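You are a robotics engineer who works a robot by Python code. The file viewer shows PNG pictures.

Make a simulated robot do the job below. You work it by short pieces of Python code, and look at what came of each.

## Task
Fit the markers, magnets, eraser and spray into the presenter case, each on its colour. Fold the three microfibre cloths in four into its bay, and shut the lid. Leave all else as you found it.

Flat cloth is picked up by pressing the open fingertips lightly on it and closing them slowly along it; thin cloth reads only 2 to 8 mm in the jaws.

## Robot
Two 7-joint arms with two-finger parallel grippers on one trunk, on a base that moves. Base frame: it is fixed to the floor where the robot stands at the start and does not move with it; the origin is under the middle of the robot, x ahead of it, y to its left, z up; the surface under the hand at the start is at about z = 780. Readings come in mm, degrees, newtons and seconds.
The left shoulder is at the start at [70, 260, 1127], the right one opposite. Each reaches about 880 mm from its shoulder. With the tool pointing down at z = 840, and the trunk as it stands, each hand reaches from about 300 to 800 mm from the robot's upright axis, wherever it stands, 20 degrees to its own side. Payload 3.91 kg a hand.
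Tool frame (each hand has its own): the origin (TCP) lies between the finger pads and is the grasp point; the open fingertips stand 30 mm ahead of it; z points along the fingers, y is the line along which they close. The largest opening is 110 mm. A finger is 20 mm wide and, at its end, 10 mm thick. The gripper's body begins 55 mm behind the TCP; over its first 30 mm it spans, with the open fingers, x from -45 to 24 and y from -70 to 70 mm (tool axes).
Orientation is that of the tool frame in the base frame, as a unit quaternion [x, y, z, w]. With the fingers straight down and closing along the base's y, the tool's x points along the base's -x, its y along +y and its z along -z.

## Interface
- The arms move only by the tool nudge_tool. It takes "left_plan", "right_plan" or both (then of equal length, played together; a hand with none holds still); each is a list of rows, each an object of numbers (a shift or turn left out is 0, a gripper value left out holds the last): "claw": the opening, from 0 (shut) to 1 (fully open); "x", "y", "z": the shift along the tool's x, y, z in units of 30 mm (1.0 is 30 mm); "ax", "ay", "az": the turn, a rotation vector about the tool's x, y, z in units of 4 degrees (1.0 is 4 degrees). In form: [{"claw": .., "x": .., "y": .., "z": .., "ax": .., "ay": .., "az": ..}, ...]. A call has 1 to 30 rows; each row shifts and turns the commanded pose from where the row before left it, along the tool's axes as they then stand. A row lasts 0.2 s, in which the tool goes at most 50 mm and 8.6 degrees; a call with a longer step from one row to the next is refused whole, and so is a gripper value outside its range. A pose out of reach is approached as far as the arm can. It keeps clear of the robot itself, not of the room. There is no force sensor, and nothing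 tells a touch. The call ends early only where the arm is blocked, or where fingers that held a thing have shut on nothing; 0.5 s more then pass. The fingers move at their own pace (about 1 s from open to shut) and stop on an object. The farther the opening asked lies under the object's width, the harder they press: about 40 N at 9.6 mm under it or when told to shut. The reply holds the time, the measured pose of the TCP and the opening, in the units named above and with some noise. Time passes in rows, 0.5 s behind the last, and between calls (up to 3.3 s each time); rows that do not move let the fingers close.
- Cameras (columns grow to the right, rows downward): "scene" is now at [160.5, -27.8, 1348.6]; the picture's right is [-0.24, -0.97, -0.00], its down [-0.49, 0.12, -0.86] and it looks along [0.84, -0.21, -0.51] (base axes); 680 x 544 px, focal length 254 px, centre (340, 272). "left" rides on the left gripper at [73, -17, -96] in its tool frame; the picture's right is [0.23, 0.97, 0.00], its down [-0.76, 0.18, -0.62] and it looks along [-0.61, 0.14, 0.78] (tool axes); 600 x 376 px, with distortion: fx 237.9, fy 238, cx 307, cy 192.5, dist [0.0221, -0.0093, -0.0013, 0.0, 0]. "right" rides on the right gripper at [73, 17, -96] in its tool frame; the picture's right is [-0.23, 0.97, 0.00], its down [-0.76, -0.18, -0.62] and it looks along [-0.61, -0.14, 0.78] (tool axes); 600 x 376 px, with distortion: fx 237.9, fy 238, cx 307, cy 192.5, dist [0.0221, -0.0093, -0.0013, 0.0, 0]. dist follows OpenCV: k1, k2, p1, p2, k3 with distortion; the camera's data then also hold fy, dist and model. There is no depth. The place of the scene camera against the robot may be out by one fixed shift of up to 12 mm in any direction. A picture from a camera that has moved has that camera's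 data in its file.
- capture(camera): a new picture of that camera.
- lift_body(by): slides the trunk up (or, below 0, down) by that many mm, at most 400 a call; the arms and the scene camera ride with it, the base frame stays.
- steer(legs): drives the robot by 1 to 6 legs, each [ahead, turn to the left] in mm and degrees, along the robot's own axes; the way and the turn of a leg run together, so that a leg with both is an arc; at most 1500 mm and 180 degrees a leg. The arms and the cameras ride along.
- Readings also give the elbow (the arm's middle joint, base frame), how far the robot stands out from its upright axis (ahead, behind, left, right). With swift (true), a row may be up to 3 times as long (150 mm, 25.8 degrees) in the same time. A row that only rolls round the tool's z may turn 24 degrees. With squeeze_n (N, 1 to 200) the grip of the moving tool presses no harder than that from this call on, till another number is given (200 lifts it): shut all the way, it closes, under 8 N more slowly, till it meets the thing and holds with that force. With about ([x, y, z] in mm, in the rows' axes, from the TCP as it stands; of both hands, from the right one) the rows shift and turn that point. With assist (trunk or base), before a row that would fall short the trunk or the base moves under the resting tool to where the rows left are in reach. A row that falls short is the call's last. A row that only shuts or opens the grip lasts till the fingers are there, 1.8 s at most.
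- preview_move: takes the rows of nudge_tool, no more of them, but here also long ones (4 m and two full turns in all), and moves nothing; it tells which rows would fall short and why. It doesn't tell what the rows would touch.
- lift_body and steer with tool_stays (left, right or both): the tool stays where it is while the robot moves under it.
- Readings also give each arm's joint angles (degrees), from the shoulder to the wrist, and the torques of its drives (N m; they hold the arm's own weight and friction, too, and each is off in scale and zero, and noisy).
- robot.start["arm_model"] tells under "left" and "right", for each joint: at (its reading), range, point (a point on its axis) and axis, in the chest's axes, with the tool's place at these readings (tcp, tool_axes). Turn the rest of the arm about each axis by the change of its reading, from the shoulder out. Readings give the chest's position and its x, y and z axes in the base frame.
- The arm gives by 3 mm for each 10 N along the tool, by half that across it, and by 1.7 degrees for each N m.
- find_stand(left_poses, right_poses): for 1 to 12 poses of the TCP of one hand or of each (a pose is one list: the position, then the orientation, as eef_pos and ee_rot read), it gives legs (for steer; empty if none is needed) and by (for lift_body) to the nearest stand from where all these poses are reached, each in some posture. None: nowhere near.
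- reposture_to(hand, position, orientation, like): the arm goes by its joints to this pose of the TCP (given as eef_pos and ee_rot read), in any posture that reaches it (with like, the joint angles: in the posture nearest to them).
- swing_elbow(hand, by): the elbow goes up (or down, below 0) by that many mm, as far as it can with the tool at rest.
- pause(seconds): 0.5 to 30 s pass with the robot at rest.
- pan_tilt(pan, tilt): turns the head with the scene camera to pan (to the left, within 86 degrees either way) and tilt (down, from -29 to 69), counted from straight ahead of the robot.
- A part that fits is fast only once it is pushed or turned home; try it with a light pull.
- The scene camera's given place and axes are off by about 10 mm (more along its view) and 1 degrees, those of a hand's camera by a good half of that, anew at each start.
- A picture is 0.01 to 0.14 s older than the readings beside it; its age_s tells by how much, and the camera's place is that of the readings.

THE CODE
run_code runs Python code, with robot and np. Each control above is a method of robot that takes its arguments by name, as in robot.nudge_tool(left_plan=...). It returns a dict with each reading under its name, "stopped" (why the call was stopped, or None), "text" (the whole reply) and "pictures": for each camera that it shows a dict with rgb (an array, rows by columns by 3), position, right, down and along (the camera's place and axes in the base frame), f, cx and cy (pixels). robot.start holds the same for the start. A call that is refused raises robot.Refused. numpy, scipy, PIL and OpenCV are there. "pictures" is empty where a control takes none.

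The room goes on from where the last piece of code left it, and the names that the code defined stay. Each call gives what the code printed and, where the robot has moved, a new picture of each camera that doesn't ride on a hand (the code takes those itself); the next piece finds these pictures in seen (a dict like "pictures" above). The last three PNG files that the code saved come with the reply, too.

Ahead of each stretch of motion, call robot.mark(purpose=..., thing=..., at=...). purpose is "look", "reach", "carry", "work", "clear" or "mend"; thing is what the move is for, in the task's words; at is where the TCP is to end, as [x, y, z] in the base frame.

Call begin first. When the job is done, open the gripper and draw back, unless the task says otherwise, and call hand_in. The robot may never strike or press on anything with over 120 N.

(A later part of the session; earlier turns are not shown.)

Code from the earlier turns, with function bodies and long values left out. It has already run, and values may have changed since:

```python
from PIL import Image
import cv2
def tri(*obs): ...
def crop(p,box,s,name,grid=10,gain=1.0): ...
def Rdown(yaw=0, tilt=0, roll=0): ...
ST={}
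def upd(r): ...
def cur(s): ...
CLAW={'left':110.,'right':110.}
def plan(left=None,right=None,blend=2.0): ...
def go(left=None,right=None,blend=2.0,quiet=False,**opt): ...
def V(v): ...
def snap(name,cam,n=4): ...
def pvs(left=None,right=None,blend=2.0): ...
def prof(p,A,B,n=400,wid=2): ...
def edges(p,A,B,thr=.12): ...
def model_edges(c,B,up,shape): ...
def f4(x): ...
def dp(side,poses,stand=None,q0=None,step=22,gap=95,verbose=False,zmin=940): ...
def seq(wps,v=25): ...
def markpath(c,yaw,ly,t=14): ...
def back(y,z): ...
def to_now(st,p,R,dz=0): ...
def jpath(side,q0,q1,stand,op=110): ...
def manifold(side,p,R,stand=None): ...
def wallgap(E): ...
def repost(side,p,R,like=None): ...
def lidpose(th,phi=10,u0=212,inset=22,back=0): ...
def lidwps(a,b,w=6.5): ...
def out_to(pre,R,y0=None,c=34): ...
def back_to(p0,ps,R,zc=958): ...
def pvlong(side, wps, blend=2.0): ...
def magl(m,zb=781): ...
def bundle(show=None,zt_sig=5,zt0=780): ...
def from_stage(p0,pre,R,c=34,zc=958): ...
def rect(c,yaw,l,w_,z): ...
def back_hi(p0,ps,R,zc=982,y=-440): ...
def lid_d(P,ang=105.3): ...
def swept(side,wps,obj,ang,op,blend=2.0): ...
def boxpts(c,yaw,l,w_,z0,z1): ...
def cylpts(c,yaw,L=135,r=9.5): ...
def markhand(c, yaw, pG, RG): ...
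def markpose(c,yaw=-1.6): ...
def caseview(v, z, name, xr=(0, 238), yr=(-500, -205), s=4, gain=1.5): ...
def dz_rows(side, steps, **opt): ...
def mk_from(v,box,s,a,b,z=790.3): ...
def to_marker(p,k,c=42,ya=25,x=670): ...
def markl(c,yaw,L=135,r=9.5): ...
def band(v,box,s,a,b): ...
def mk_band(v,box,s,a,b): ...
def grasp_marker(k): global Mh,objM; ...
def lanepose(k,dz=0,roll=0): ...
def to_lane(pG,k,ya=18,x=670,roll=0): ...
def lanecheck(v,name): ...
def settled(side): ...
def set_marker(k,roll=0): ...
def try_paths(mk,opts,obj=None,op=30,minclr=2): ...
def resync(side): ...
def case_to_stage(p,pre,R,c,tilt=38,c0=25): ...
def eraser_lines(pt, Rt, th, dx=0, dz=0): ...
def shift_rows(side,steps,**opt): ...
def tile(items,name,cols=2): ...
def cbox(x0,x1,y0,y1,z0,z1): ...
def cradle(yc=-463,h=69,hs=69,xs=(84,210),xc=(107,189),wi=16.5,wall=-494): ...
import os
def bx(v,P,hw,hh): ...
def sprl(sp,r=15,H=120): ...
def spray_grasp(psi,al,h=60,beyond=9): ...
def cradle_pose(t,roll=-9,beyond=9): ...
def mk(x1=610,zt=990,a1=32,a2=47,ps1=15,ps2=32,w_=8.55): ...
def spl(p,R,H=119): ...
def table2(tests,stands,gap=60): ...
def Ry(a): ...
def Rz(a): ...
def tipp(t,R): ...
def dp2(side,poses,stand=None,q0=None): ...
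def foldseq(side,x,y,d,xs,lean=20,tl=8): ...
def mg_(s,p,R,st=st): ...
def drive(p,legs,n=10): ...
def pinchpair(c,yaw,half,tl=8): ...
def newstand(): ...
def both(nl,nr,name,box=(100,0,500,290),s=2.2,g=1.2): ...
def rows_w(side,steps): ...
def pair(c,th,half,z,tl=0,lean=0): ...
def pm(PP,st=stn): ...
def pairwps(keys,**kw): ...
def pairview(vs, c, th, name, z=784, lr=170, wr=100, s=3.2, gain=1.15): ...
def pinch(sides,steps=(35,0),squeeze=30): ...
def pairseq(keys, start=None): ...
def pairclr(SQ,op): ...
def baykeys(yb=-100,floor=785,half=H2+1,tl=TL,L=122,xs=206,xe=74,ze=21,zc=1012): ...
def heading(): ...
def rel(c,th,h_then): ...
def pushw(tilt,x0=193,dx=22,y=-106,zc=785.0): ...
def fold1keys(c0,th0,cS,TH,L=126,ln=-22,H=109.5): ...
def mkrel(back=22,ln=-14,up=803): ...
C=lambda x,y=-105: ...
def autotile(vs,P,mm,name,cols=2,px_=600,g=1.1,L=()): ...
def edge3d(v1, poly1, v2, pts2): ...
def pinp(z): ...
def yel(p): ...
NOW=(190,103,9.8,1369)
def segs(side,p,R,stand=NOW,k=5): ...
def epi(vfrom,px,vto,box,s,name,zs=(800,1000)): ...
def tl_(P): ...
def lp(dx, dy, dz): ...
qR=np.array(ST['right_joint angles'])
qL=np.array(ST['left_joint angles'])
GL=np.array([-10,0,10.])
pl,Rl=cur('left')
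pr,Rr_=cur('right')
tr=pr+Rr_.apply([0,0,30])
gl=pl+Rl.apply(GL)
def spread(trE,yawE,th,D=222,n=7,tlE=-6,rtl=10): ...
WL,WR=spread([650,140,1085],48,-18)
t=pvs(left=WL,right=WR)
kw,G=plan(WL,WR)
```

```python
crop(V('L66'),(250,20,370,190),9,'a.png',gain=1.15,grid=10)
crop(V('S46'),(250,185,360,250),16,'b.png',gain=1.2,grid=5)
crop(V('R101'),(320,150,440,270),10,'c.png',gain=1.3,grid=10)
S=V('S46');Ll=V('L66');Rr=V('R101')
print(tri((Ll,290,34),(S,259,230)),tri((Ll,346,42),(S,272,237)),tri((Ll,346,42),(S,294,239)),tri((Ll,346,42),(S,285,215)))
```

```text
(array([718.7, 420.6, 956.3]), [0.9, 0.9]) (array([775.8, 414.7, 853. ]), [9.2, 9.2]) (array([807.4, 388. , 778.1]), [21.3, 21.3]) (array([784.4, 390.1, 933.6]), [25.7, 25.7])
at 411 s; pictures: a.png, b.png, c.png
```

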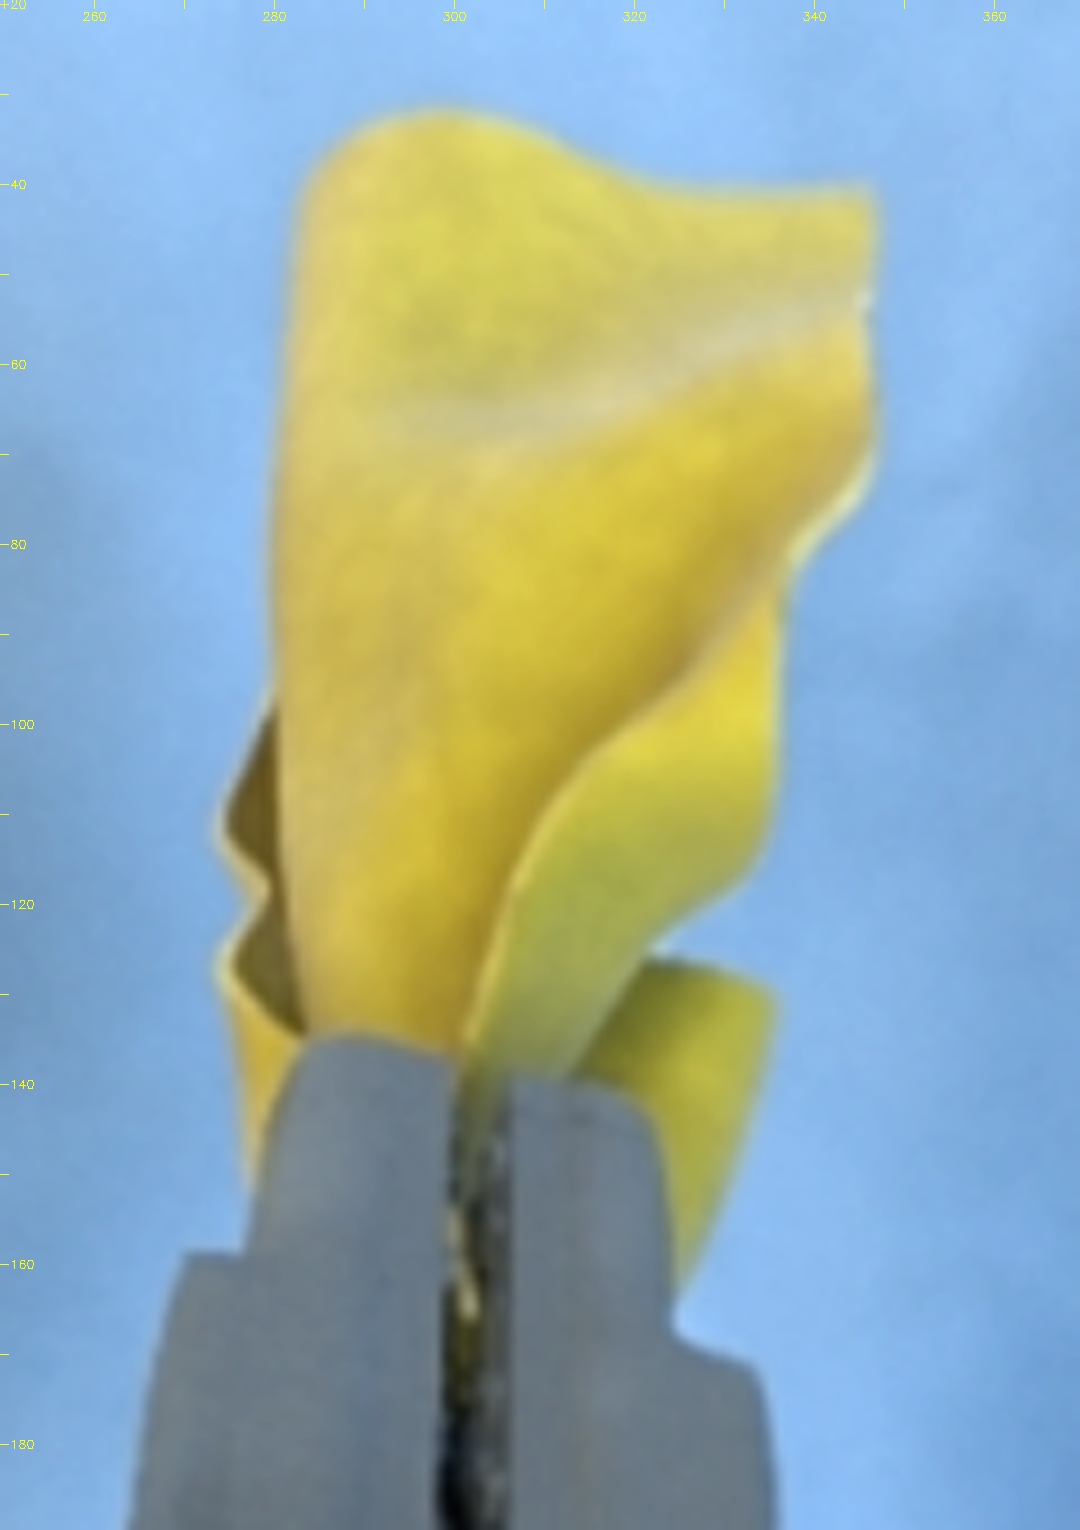

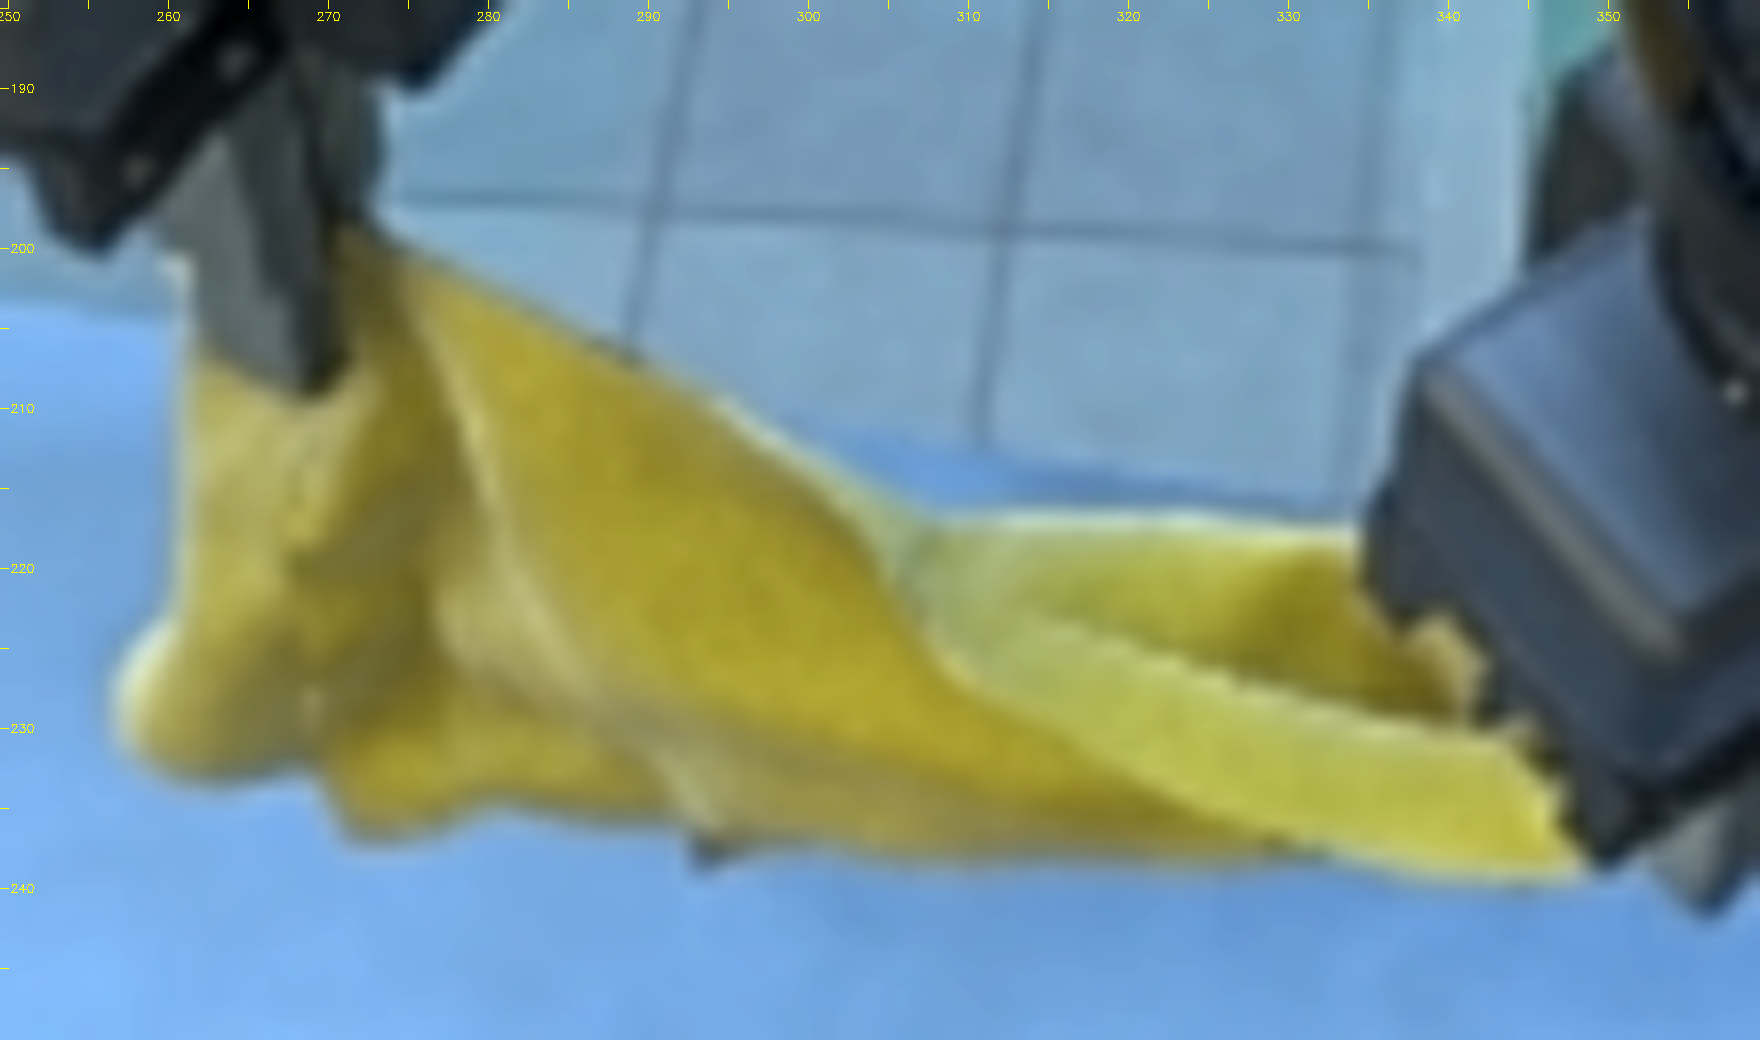

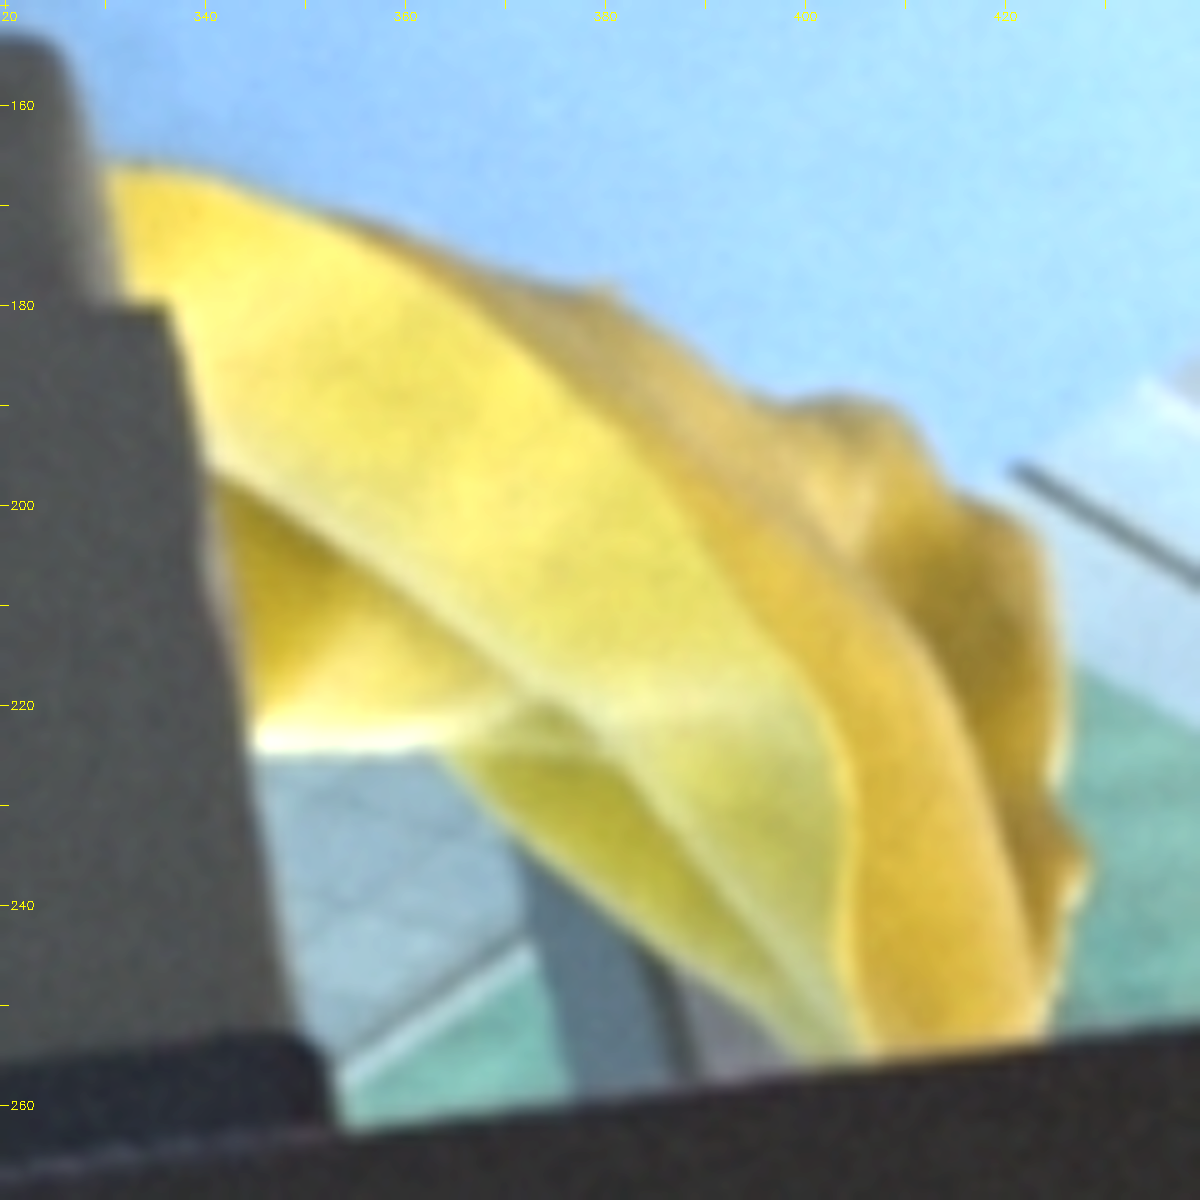

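```python
resync('left');resync('right')
qR=np.array(ST['right_joint angles']);qL=np.array(ST['left_joint angles'])
pl,Rl=cur('left');pr,Rr_=cur('right');tr=pr+Rr_.apply([0,0,30]);gl=pl+Rl.apply(GL);print(tr.round(),gl.round(),np.linalg.norm(tr-gl).round(1))
def arc(tr0,tr1,a0,a1,ph0,ph1,L0,L1,R0,R1,D0=222,D1=222,n=7,zp=1.0,rows=2.2,php=1.0):
    WL=[];WR=[]
    for s in np.linspace(0,1,n+1)[1:]:
        sz=s**zp if zp>0 else 1-(1-s)**(-zp)
        t=np.array(tr0,float)+(np.array(tr1)-tr0)*[s,s,sz];al=np.radians(a0+(a1-a0)*s);ph=np.radians(ph0+(ph1-ph0)*s**php);D=D0+(D1-D0)*s
        g=t+D*np.array([np.sin(al)*np.cos(ph),np.sin(al)*np.sin(ph),-np.cos(al)])
        RL=Rdown(*(np.array(L0)+(np.array(L1)-L0)*s));RR=Rdown(*(np.array(R0)+(np.array(R1)-R0)*s))
        WL.append(dict(p=g-RL.apply(GL),R=RL,v=49,w=8.5,n=rows));WR.append(dict(p=tipp(t,RR),R=RR,v=49,w=8.5,n=rows))
    return WL,WR
WL,WR=arc(tr,[712,178,1165],90,20,72,186,(-108,-6),(-38,68),(48,10),(42,14),zp=-2.3,D1=223,rows=2.1)
print(pvs(left=WL,right=WR),WL[-1]['p'].round())
for s,W,q in(('left',WL,qL),('right',WR,qR)):
    m,Q,E=dp2(s,seq([cur(s)]+[(w['p'],w['R']) for w in W]),NOW,q);print('  ',s,round(m),Q[-1].round() if m>=0 else Q)
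```

```text
[ 650.  140. 1085.] [ 717.  351. 1084.] 221.4
17 every row is in reach [626. 178. 950.]
   left 17 [  2.  17. -41. 110. -13. -30.  17.]
   right 15 [ 114.    7. -108.  102.  -64.    7.  154.]
at 411 s; pictures: scene
```

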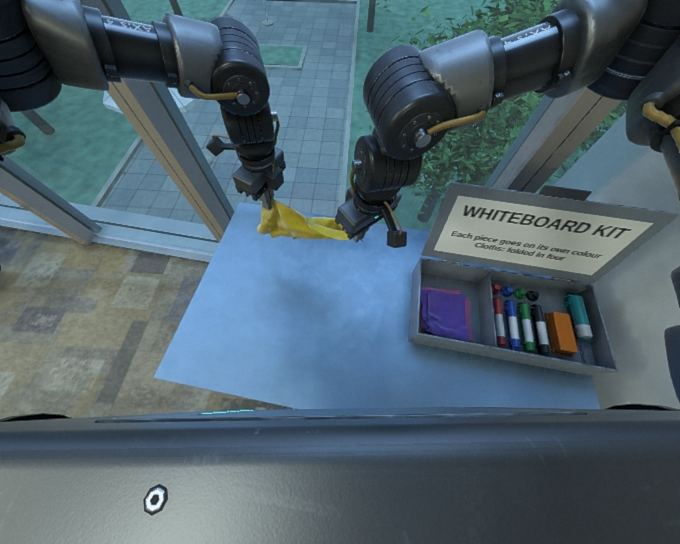

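```python
robot.mark(purpose='mend',thing='yellow microfibre cloth',at=WL[-1]['p'].round().tolist())
go(left=WL,right=WR)
```

```text
left rows 17 miss [0.1, 1.7, -0.3] 0.24
right rows 17 miss [0.2, 0.9, -0.1] 0.58
left p [626.0, 179.7, 949.6] z [0.73, -0.573, -0.373] y [0.616, 0.788, -0.004] open 2.0 
   q [35.5, 30.2, -94.9, 109.2, 25.1, -30.6, 38.7] el [380.0, 566.0, 1089.0] 
   tq [13.97, 0.22, 5.6, 6.51, 1.13, 0.73, 0.05]
right p [706.8, 174.0, 1194.0] z [0.172, 0.16, -0.972] y [-0.674, 0.738, 0.003] open 2.4 
   q [109.9, 8.0, -102.1, 101.3, -70.3, 5.7, 152.2] el [661.0, -101.0, 1492.0] 
   tq [26.33, 2.32, 7.43, -1.77, 0.02, -0.25, 0.12]
t 415.1 base [192.2, 101.8, 9.8] chest [190.5, 103.0, 1369.2] stopped None
at 415 s; pictures: scene
```

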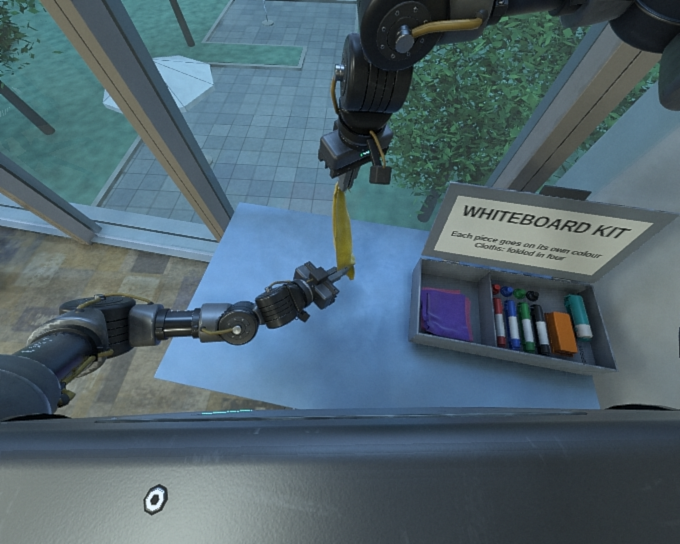

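```python
snap('L67','left',3);snap('R102','right',3);snap('S47','scene',4)
crop(V('S47'),(300,170,400,300),8,'a.png',gain=1.3,grid=10)
crop(V('L67'),(220,0,460,260),5,'b.png',gain=1.3,grid=10)
crop(V('R102'),(240,0,420,180),6,'c.png',gain=1.3,grid=10)
```

```text
at 416 s; pictures: a.png, b.png, c.png
```

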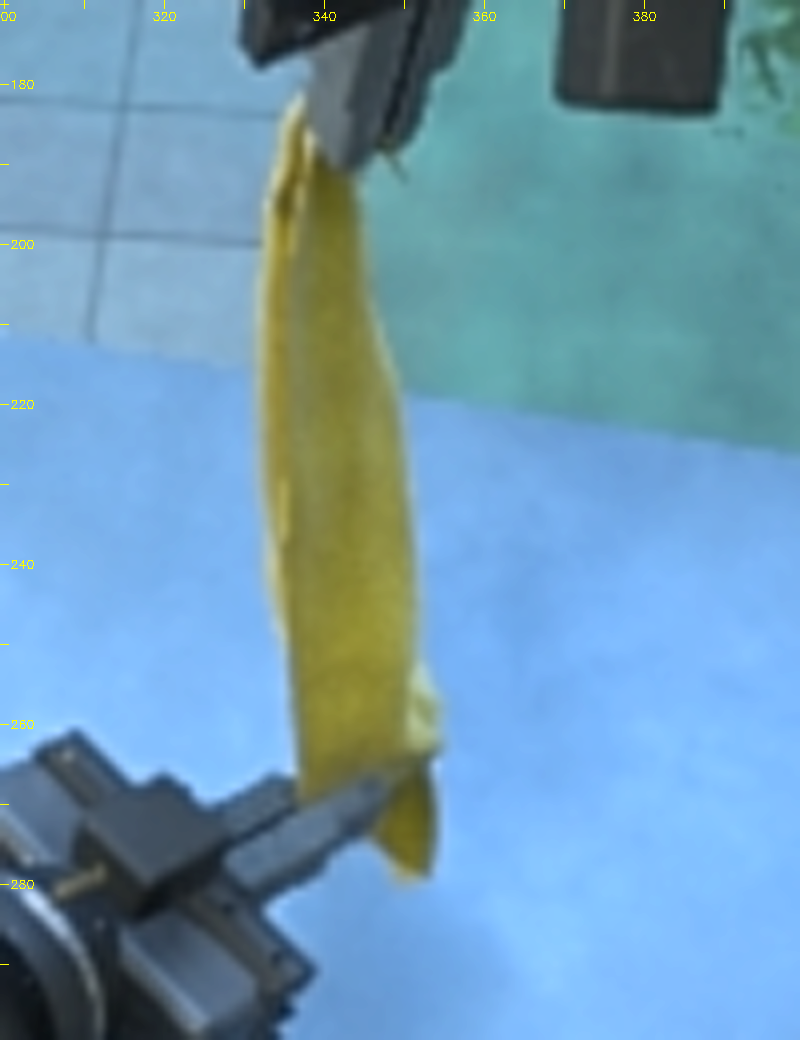

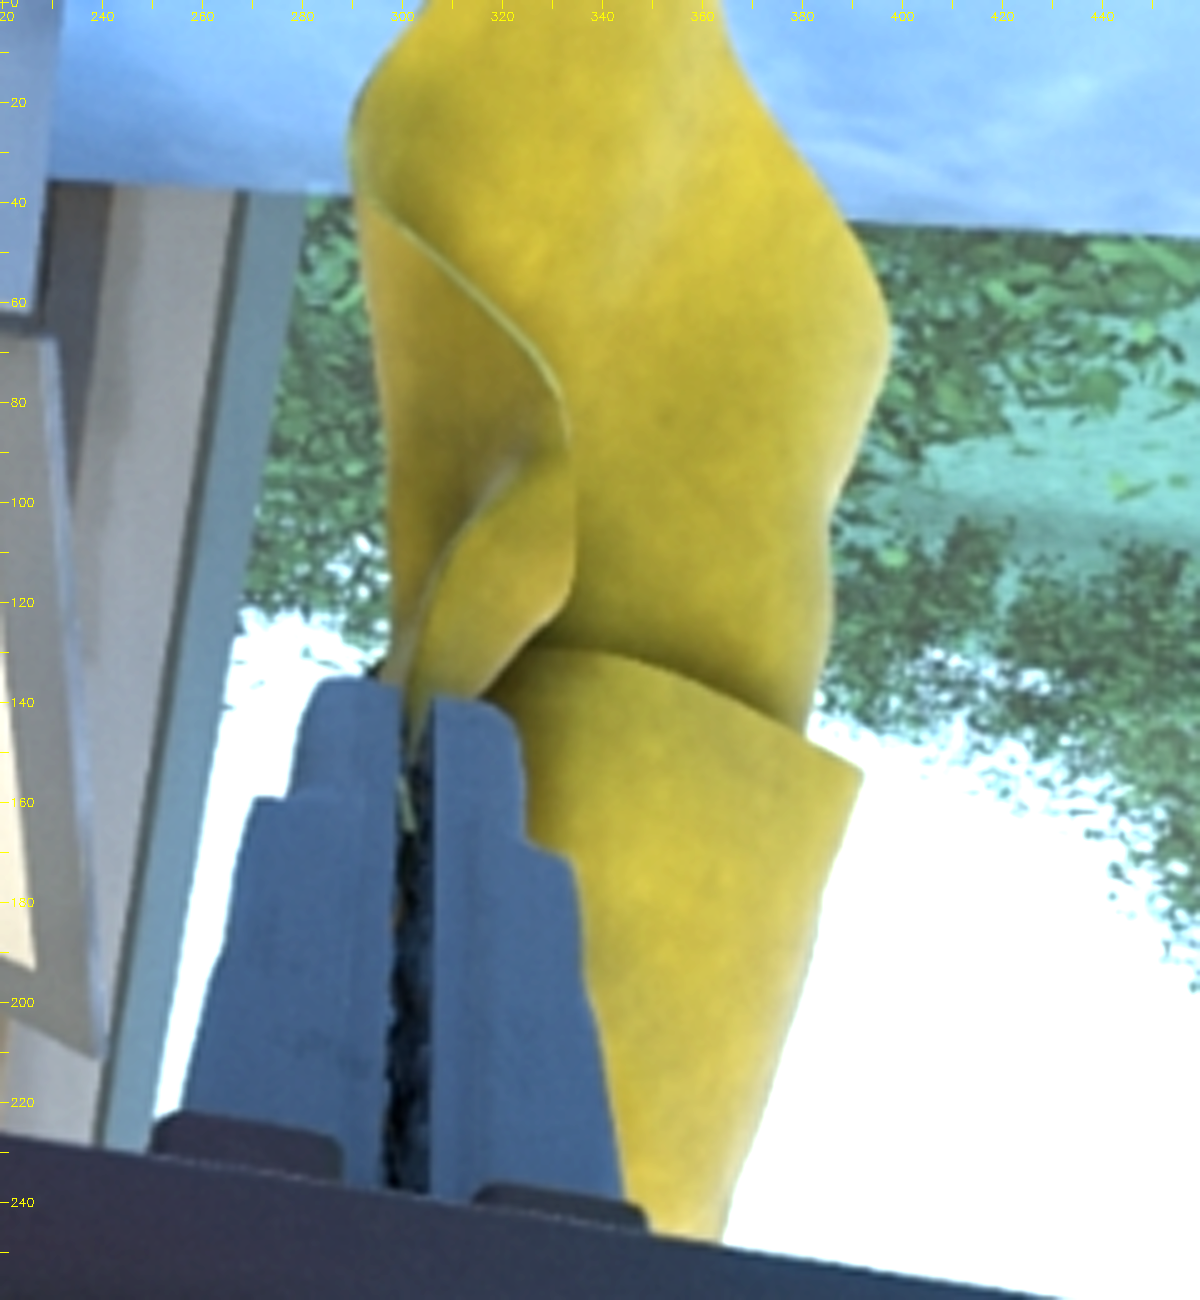

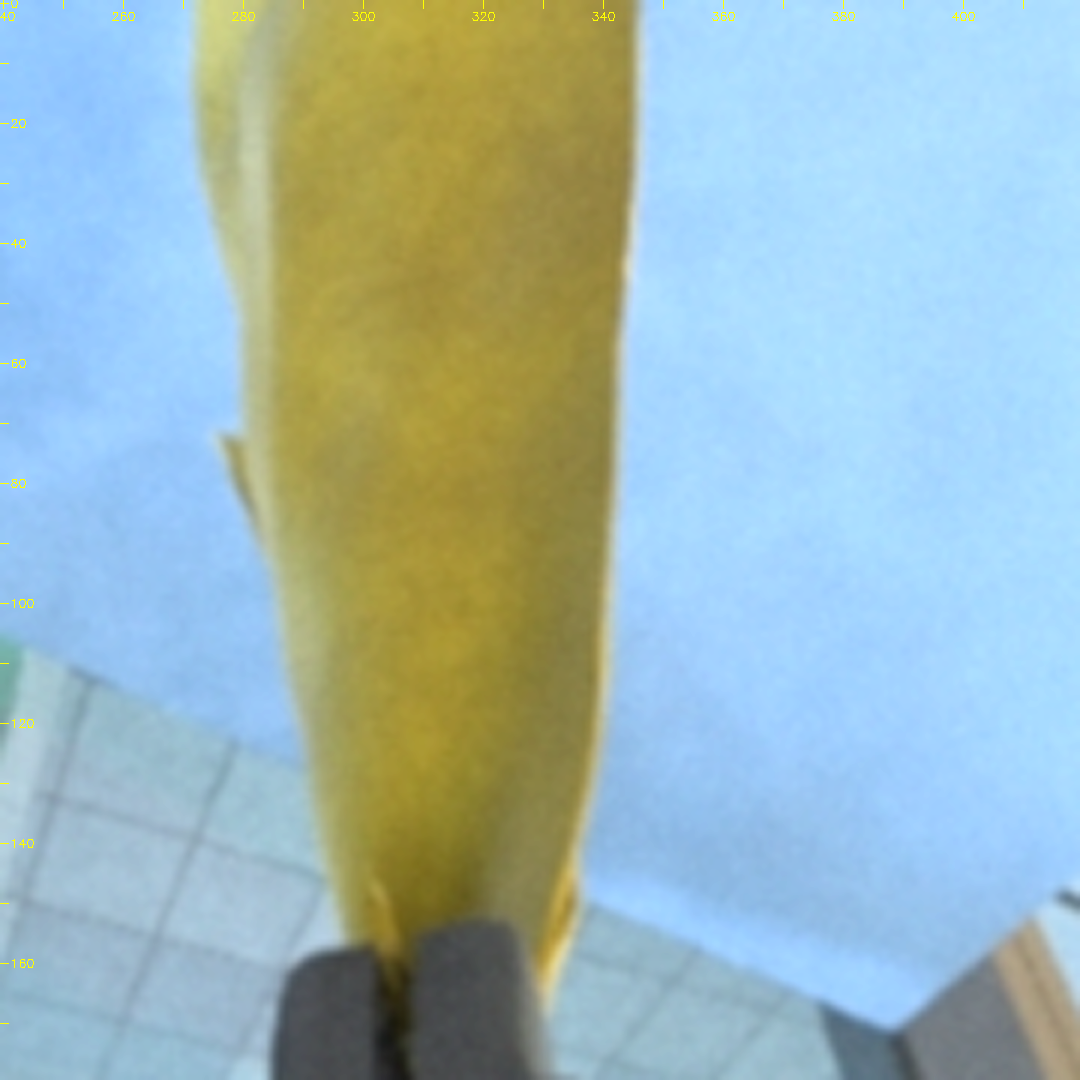

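```python
r=upd(robot.nudge_tool(left_plan=[dict(claw=12/110)]));CLAW['left']=12;print(ST['left_opening'],ST['clock'],r['stopped'])
snap('L68','left',1)
# shut again only if the pleat has left the fingertips and cloth is still between the jaws
im=V('L68');m=yel(im);print('yellow between jaws',m[148:168,296:310].mean().round(2))
crop(V('L68'),(220,0,460,260),5,'a.png',gain=1.3,grid=10)
if m[148:168,296:310].mean()>0.08:
    r=upd(robot.nudge_tool(left_plan=[dict(claw=0)],squeeze_n=30));CLAW['left']=0;print(ST['left_opening'],ST['clock'],r['stopped'])
snap('L69','left',2);snap('S48','scene',3)
crop(V('L69'),(220,0,460,260),5,'b.png',gain=1.3,grid=10)
crop(V('S48'),(300,170,400,300),8,'c.png',gain=1.3,grid=10)
```

```text
12.1 416.4 None
yellow between jaws 0.0
at 418 s; pictures: scene, a.png, b.png, c.png
```

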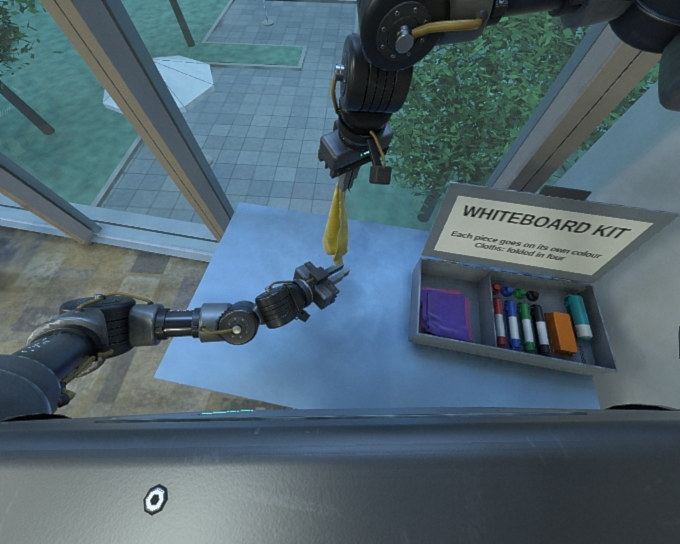

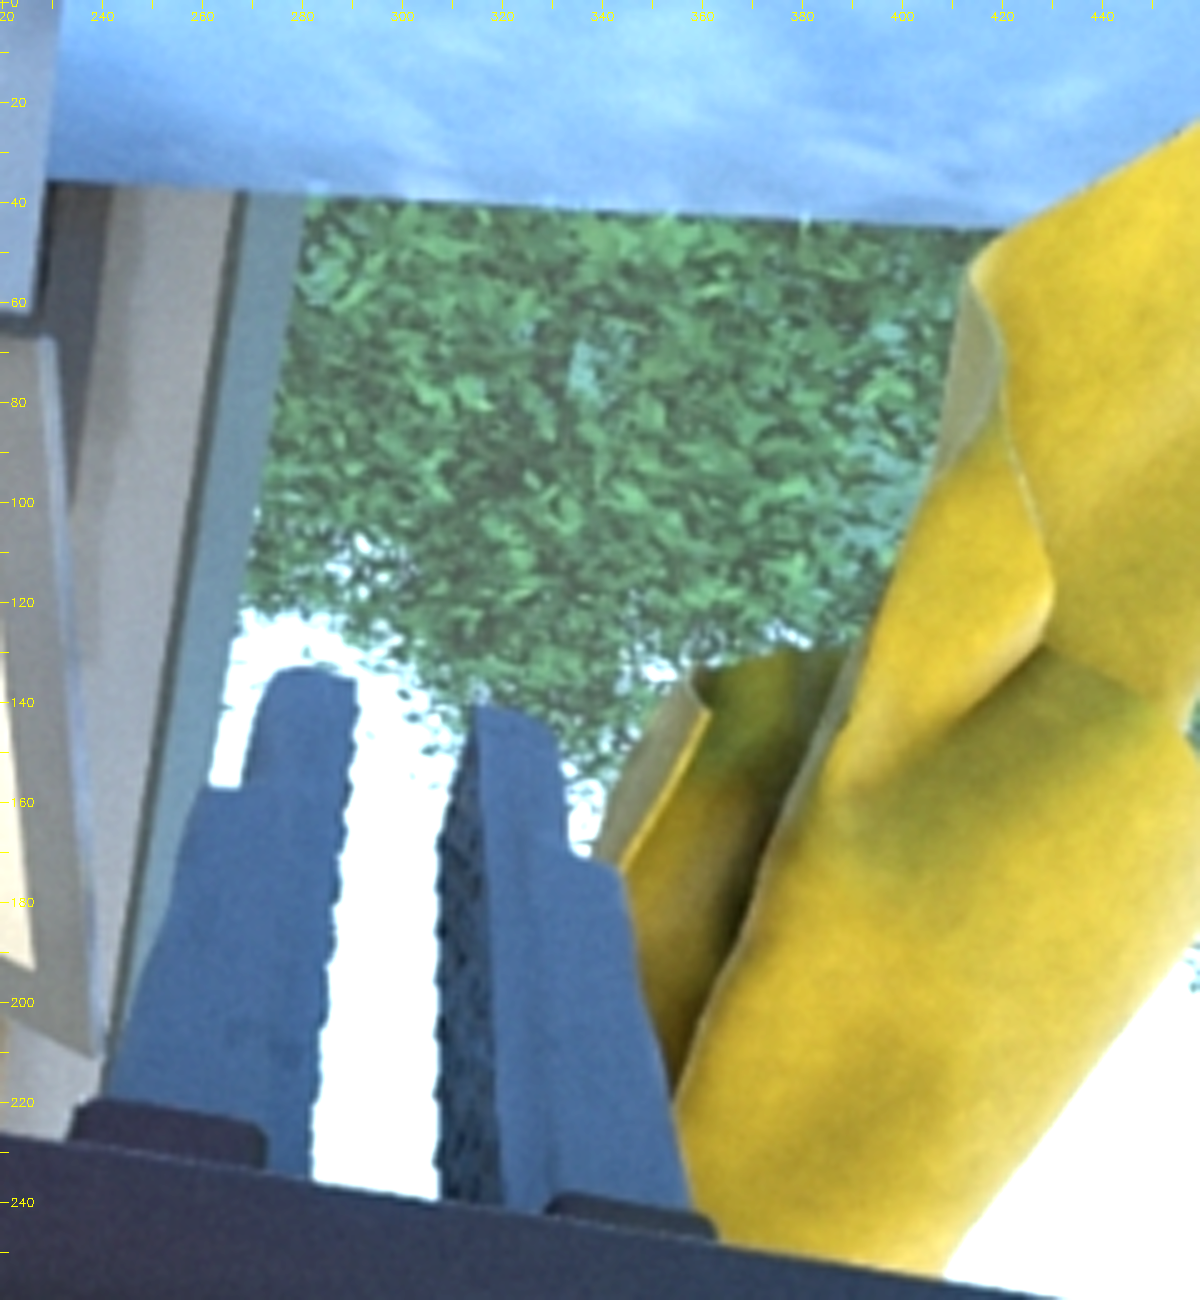

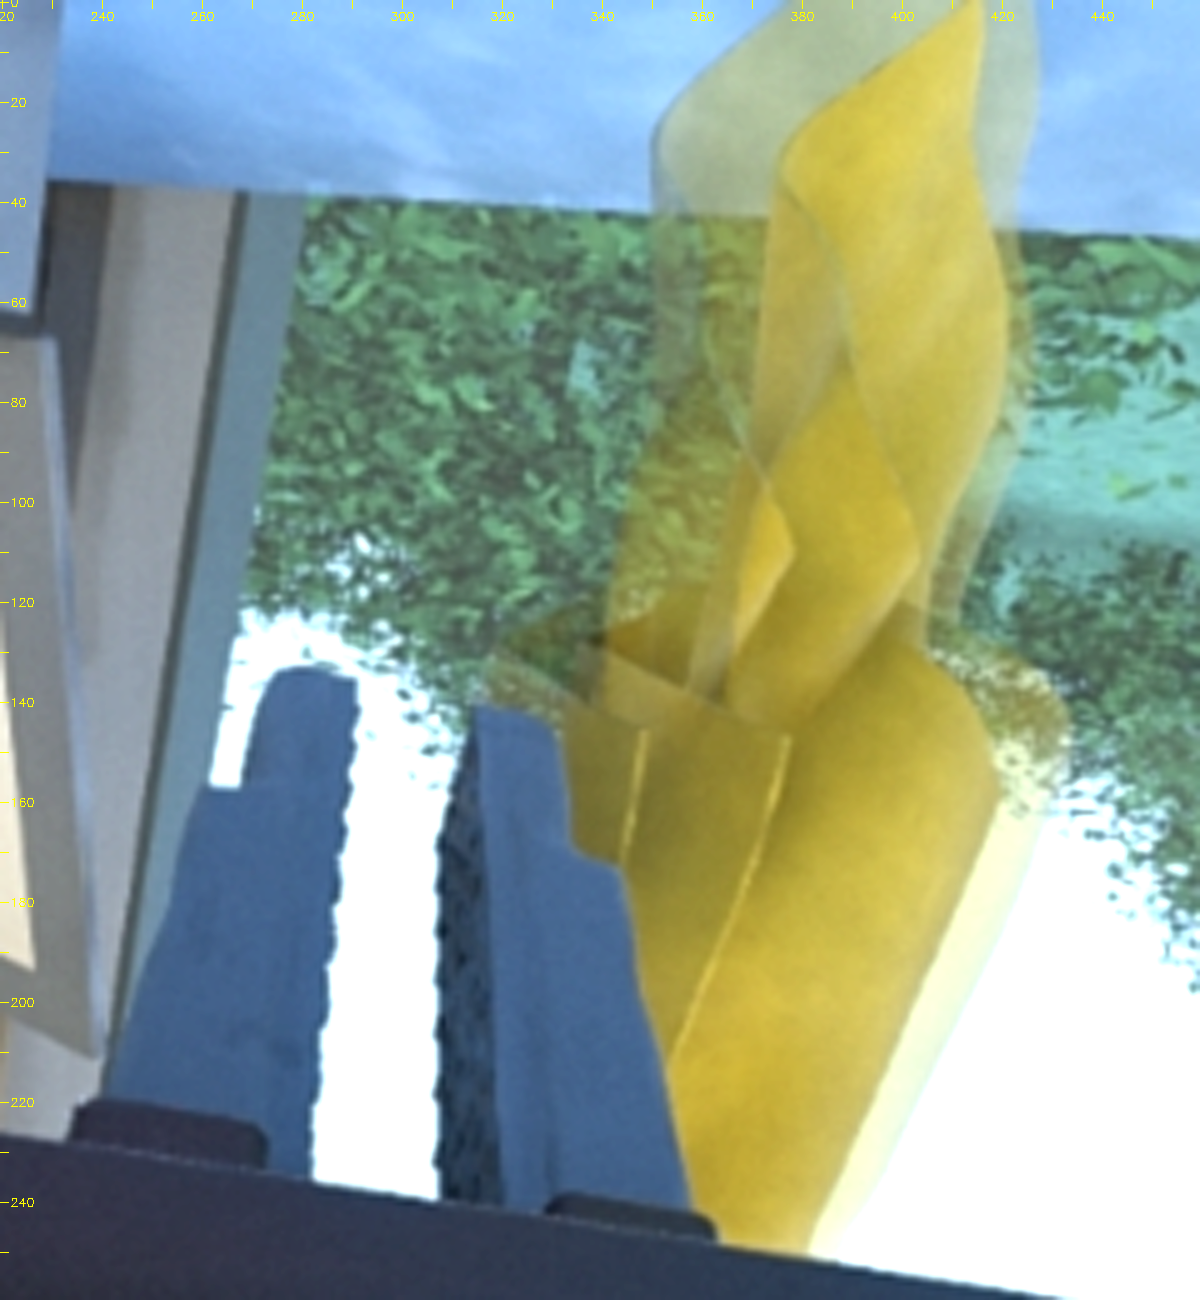

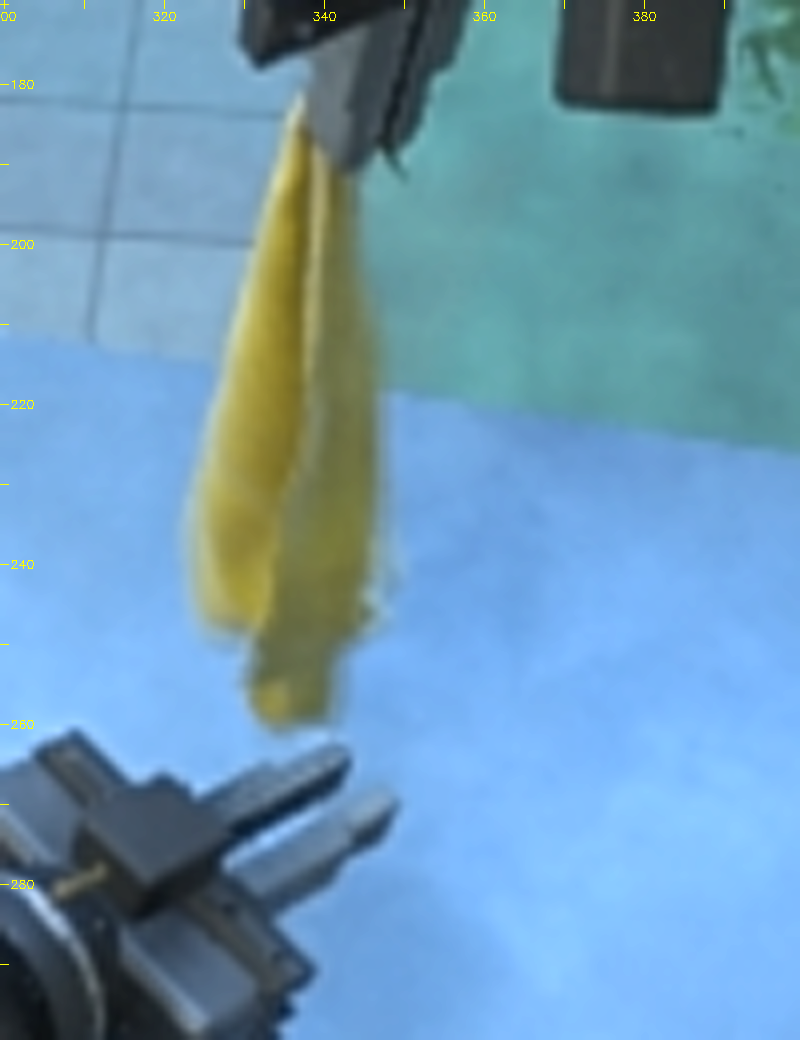

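```python
snap('L70','left',1);snap('R103','right',1);snap('S49','scene',2);snap('L71','left',1)
crop(V('S49'),(300,170,380,280),10,'a.png',gain=1.3,grid=10)
tile([('L70',(280,0,460,260),5,1.2),('L71',(280,0,460,260),5,1.2)],'b.png');os.remove('_t.png')
crop(V('R103'),(240,0,380,180),7,'c.png',gain=1.3,grid=10)
```

```text
at 421 s; pictures: a.png, b.png, c.png
```

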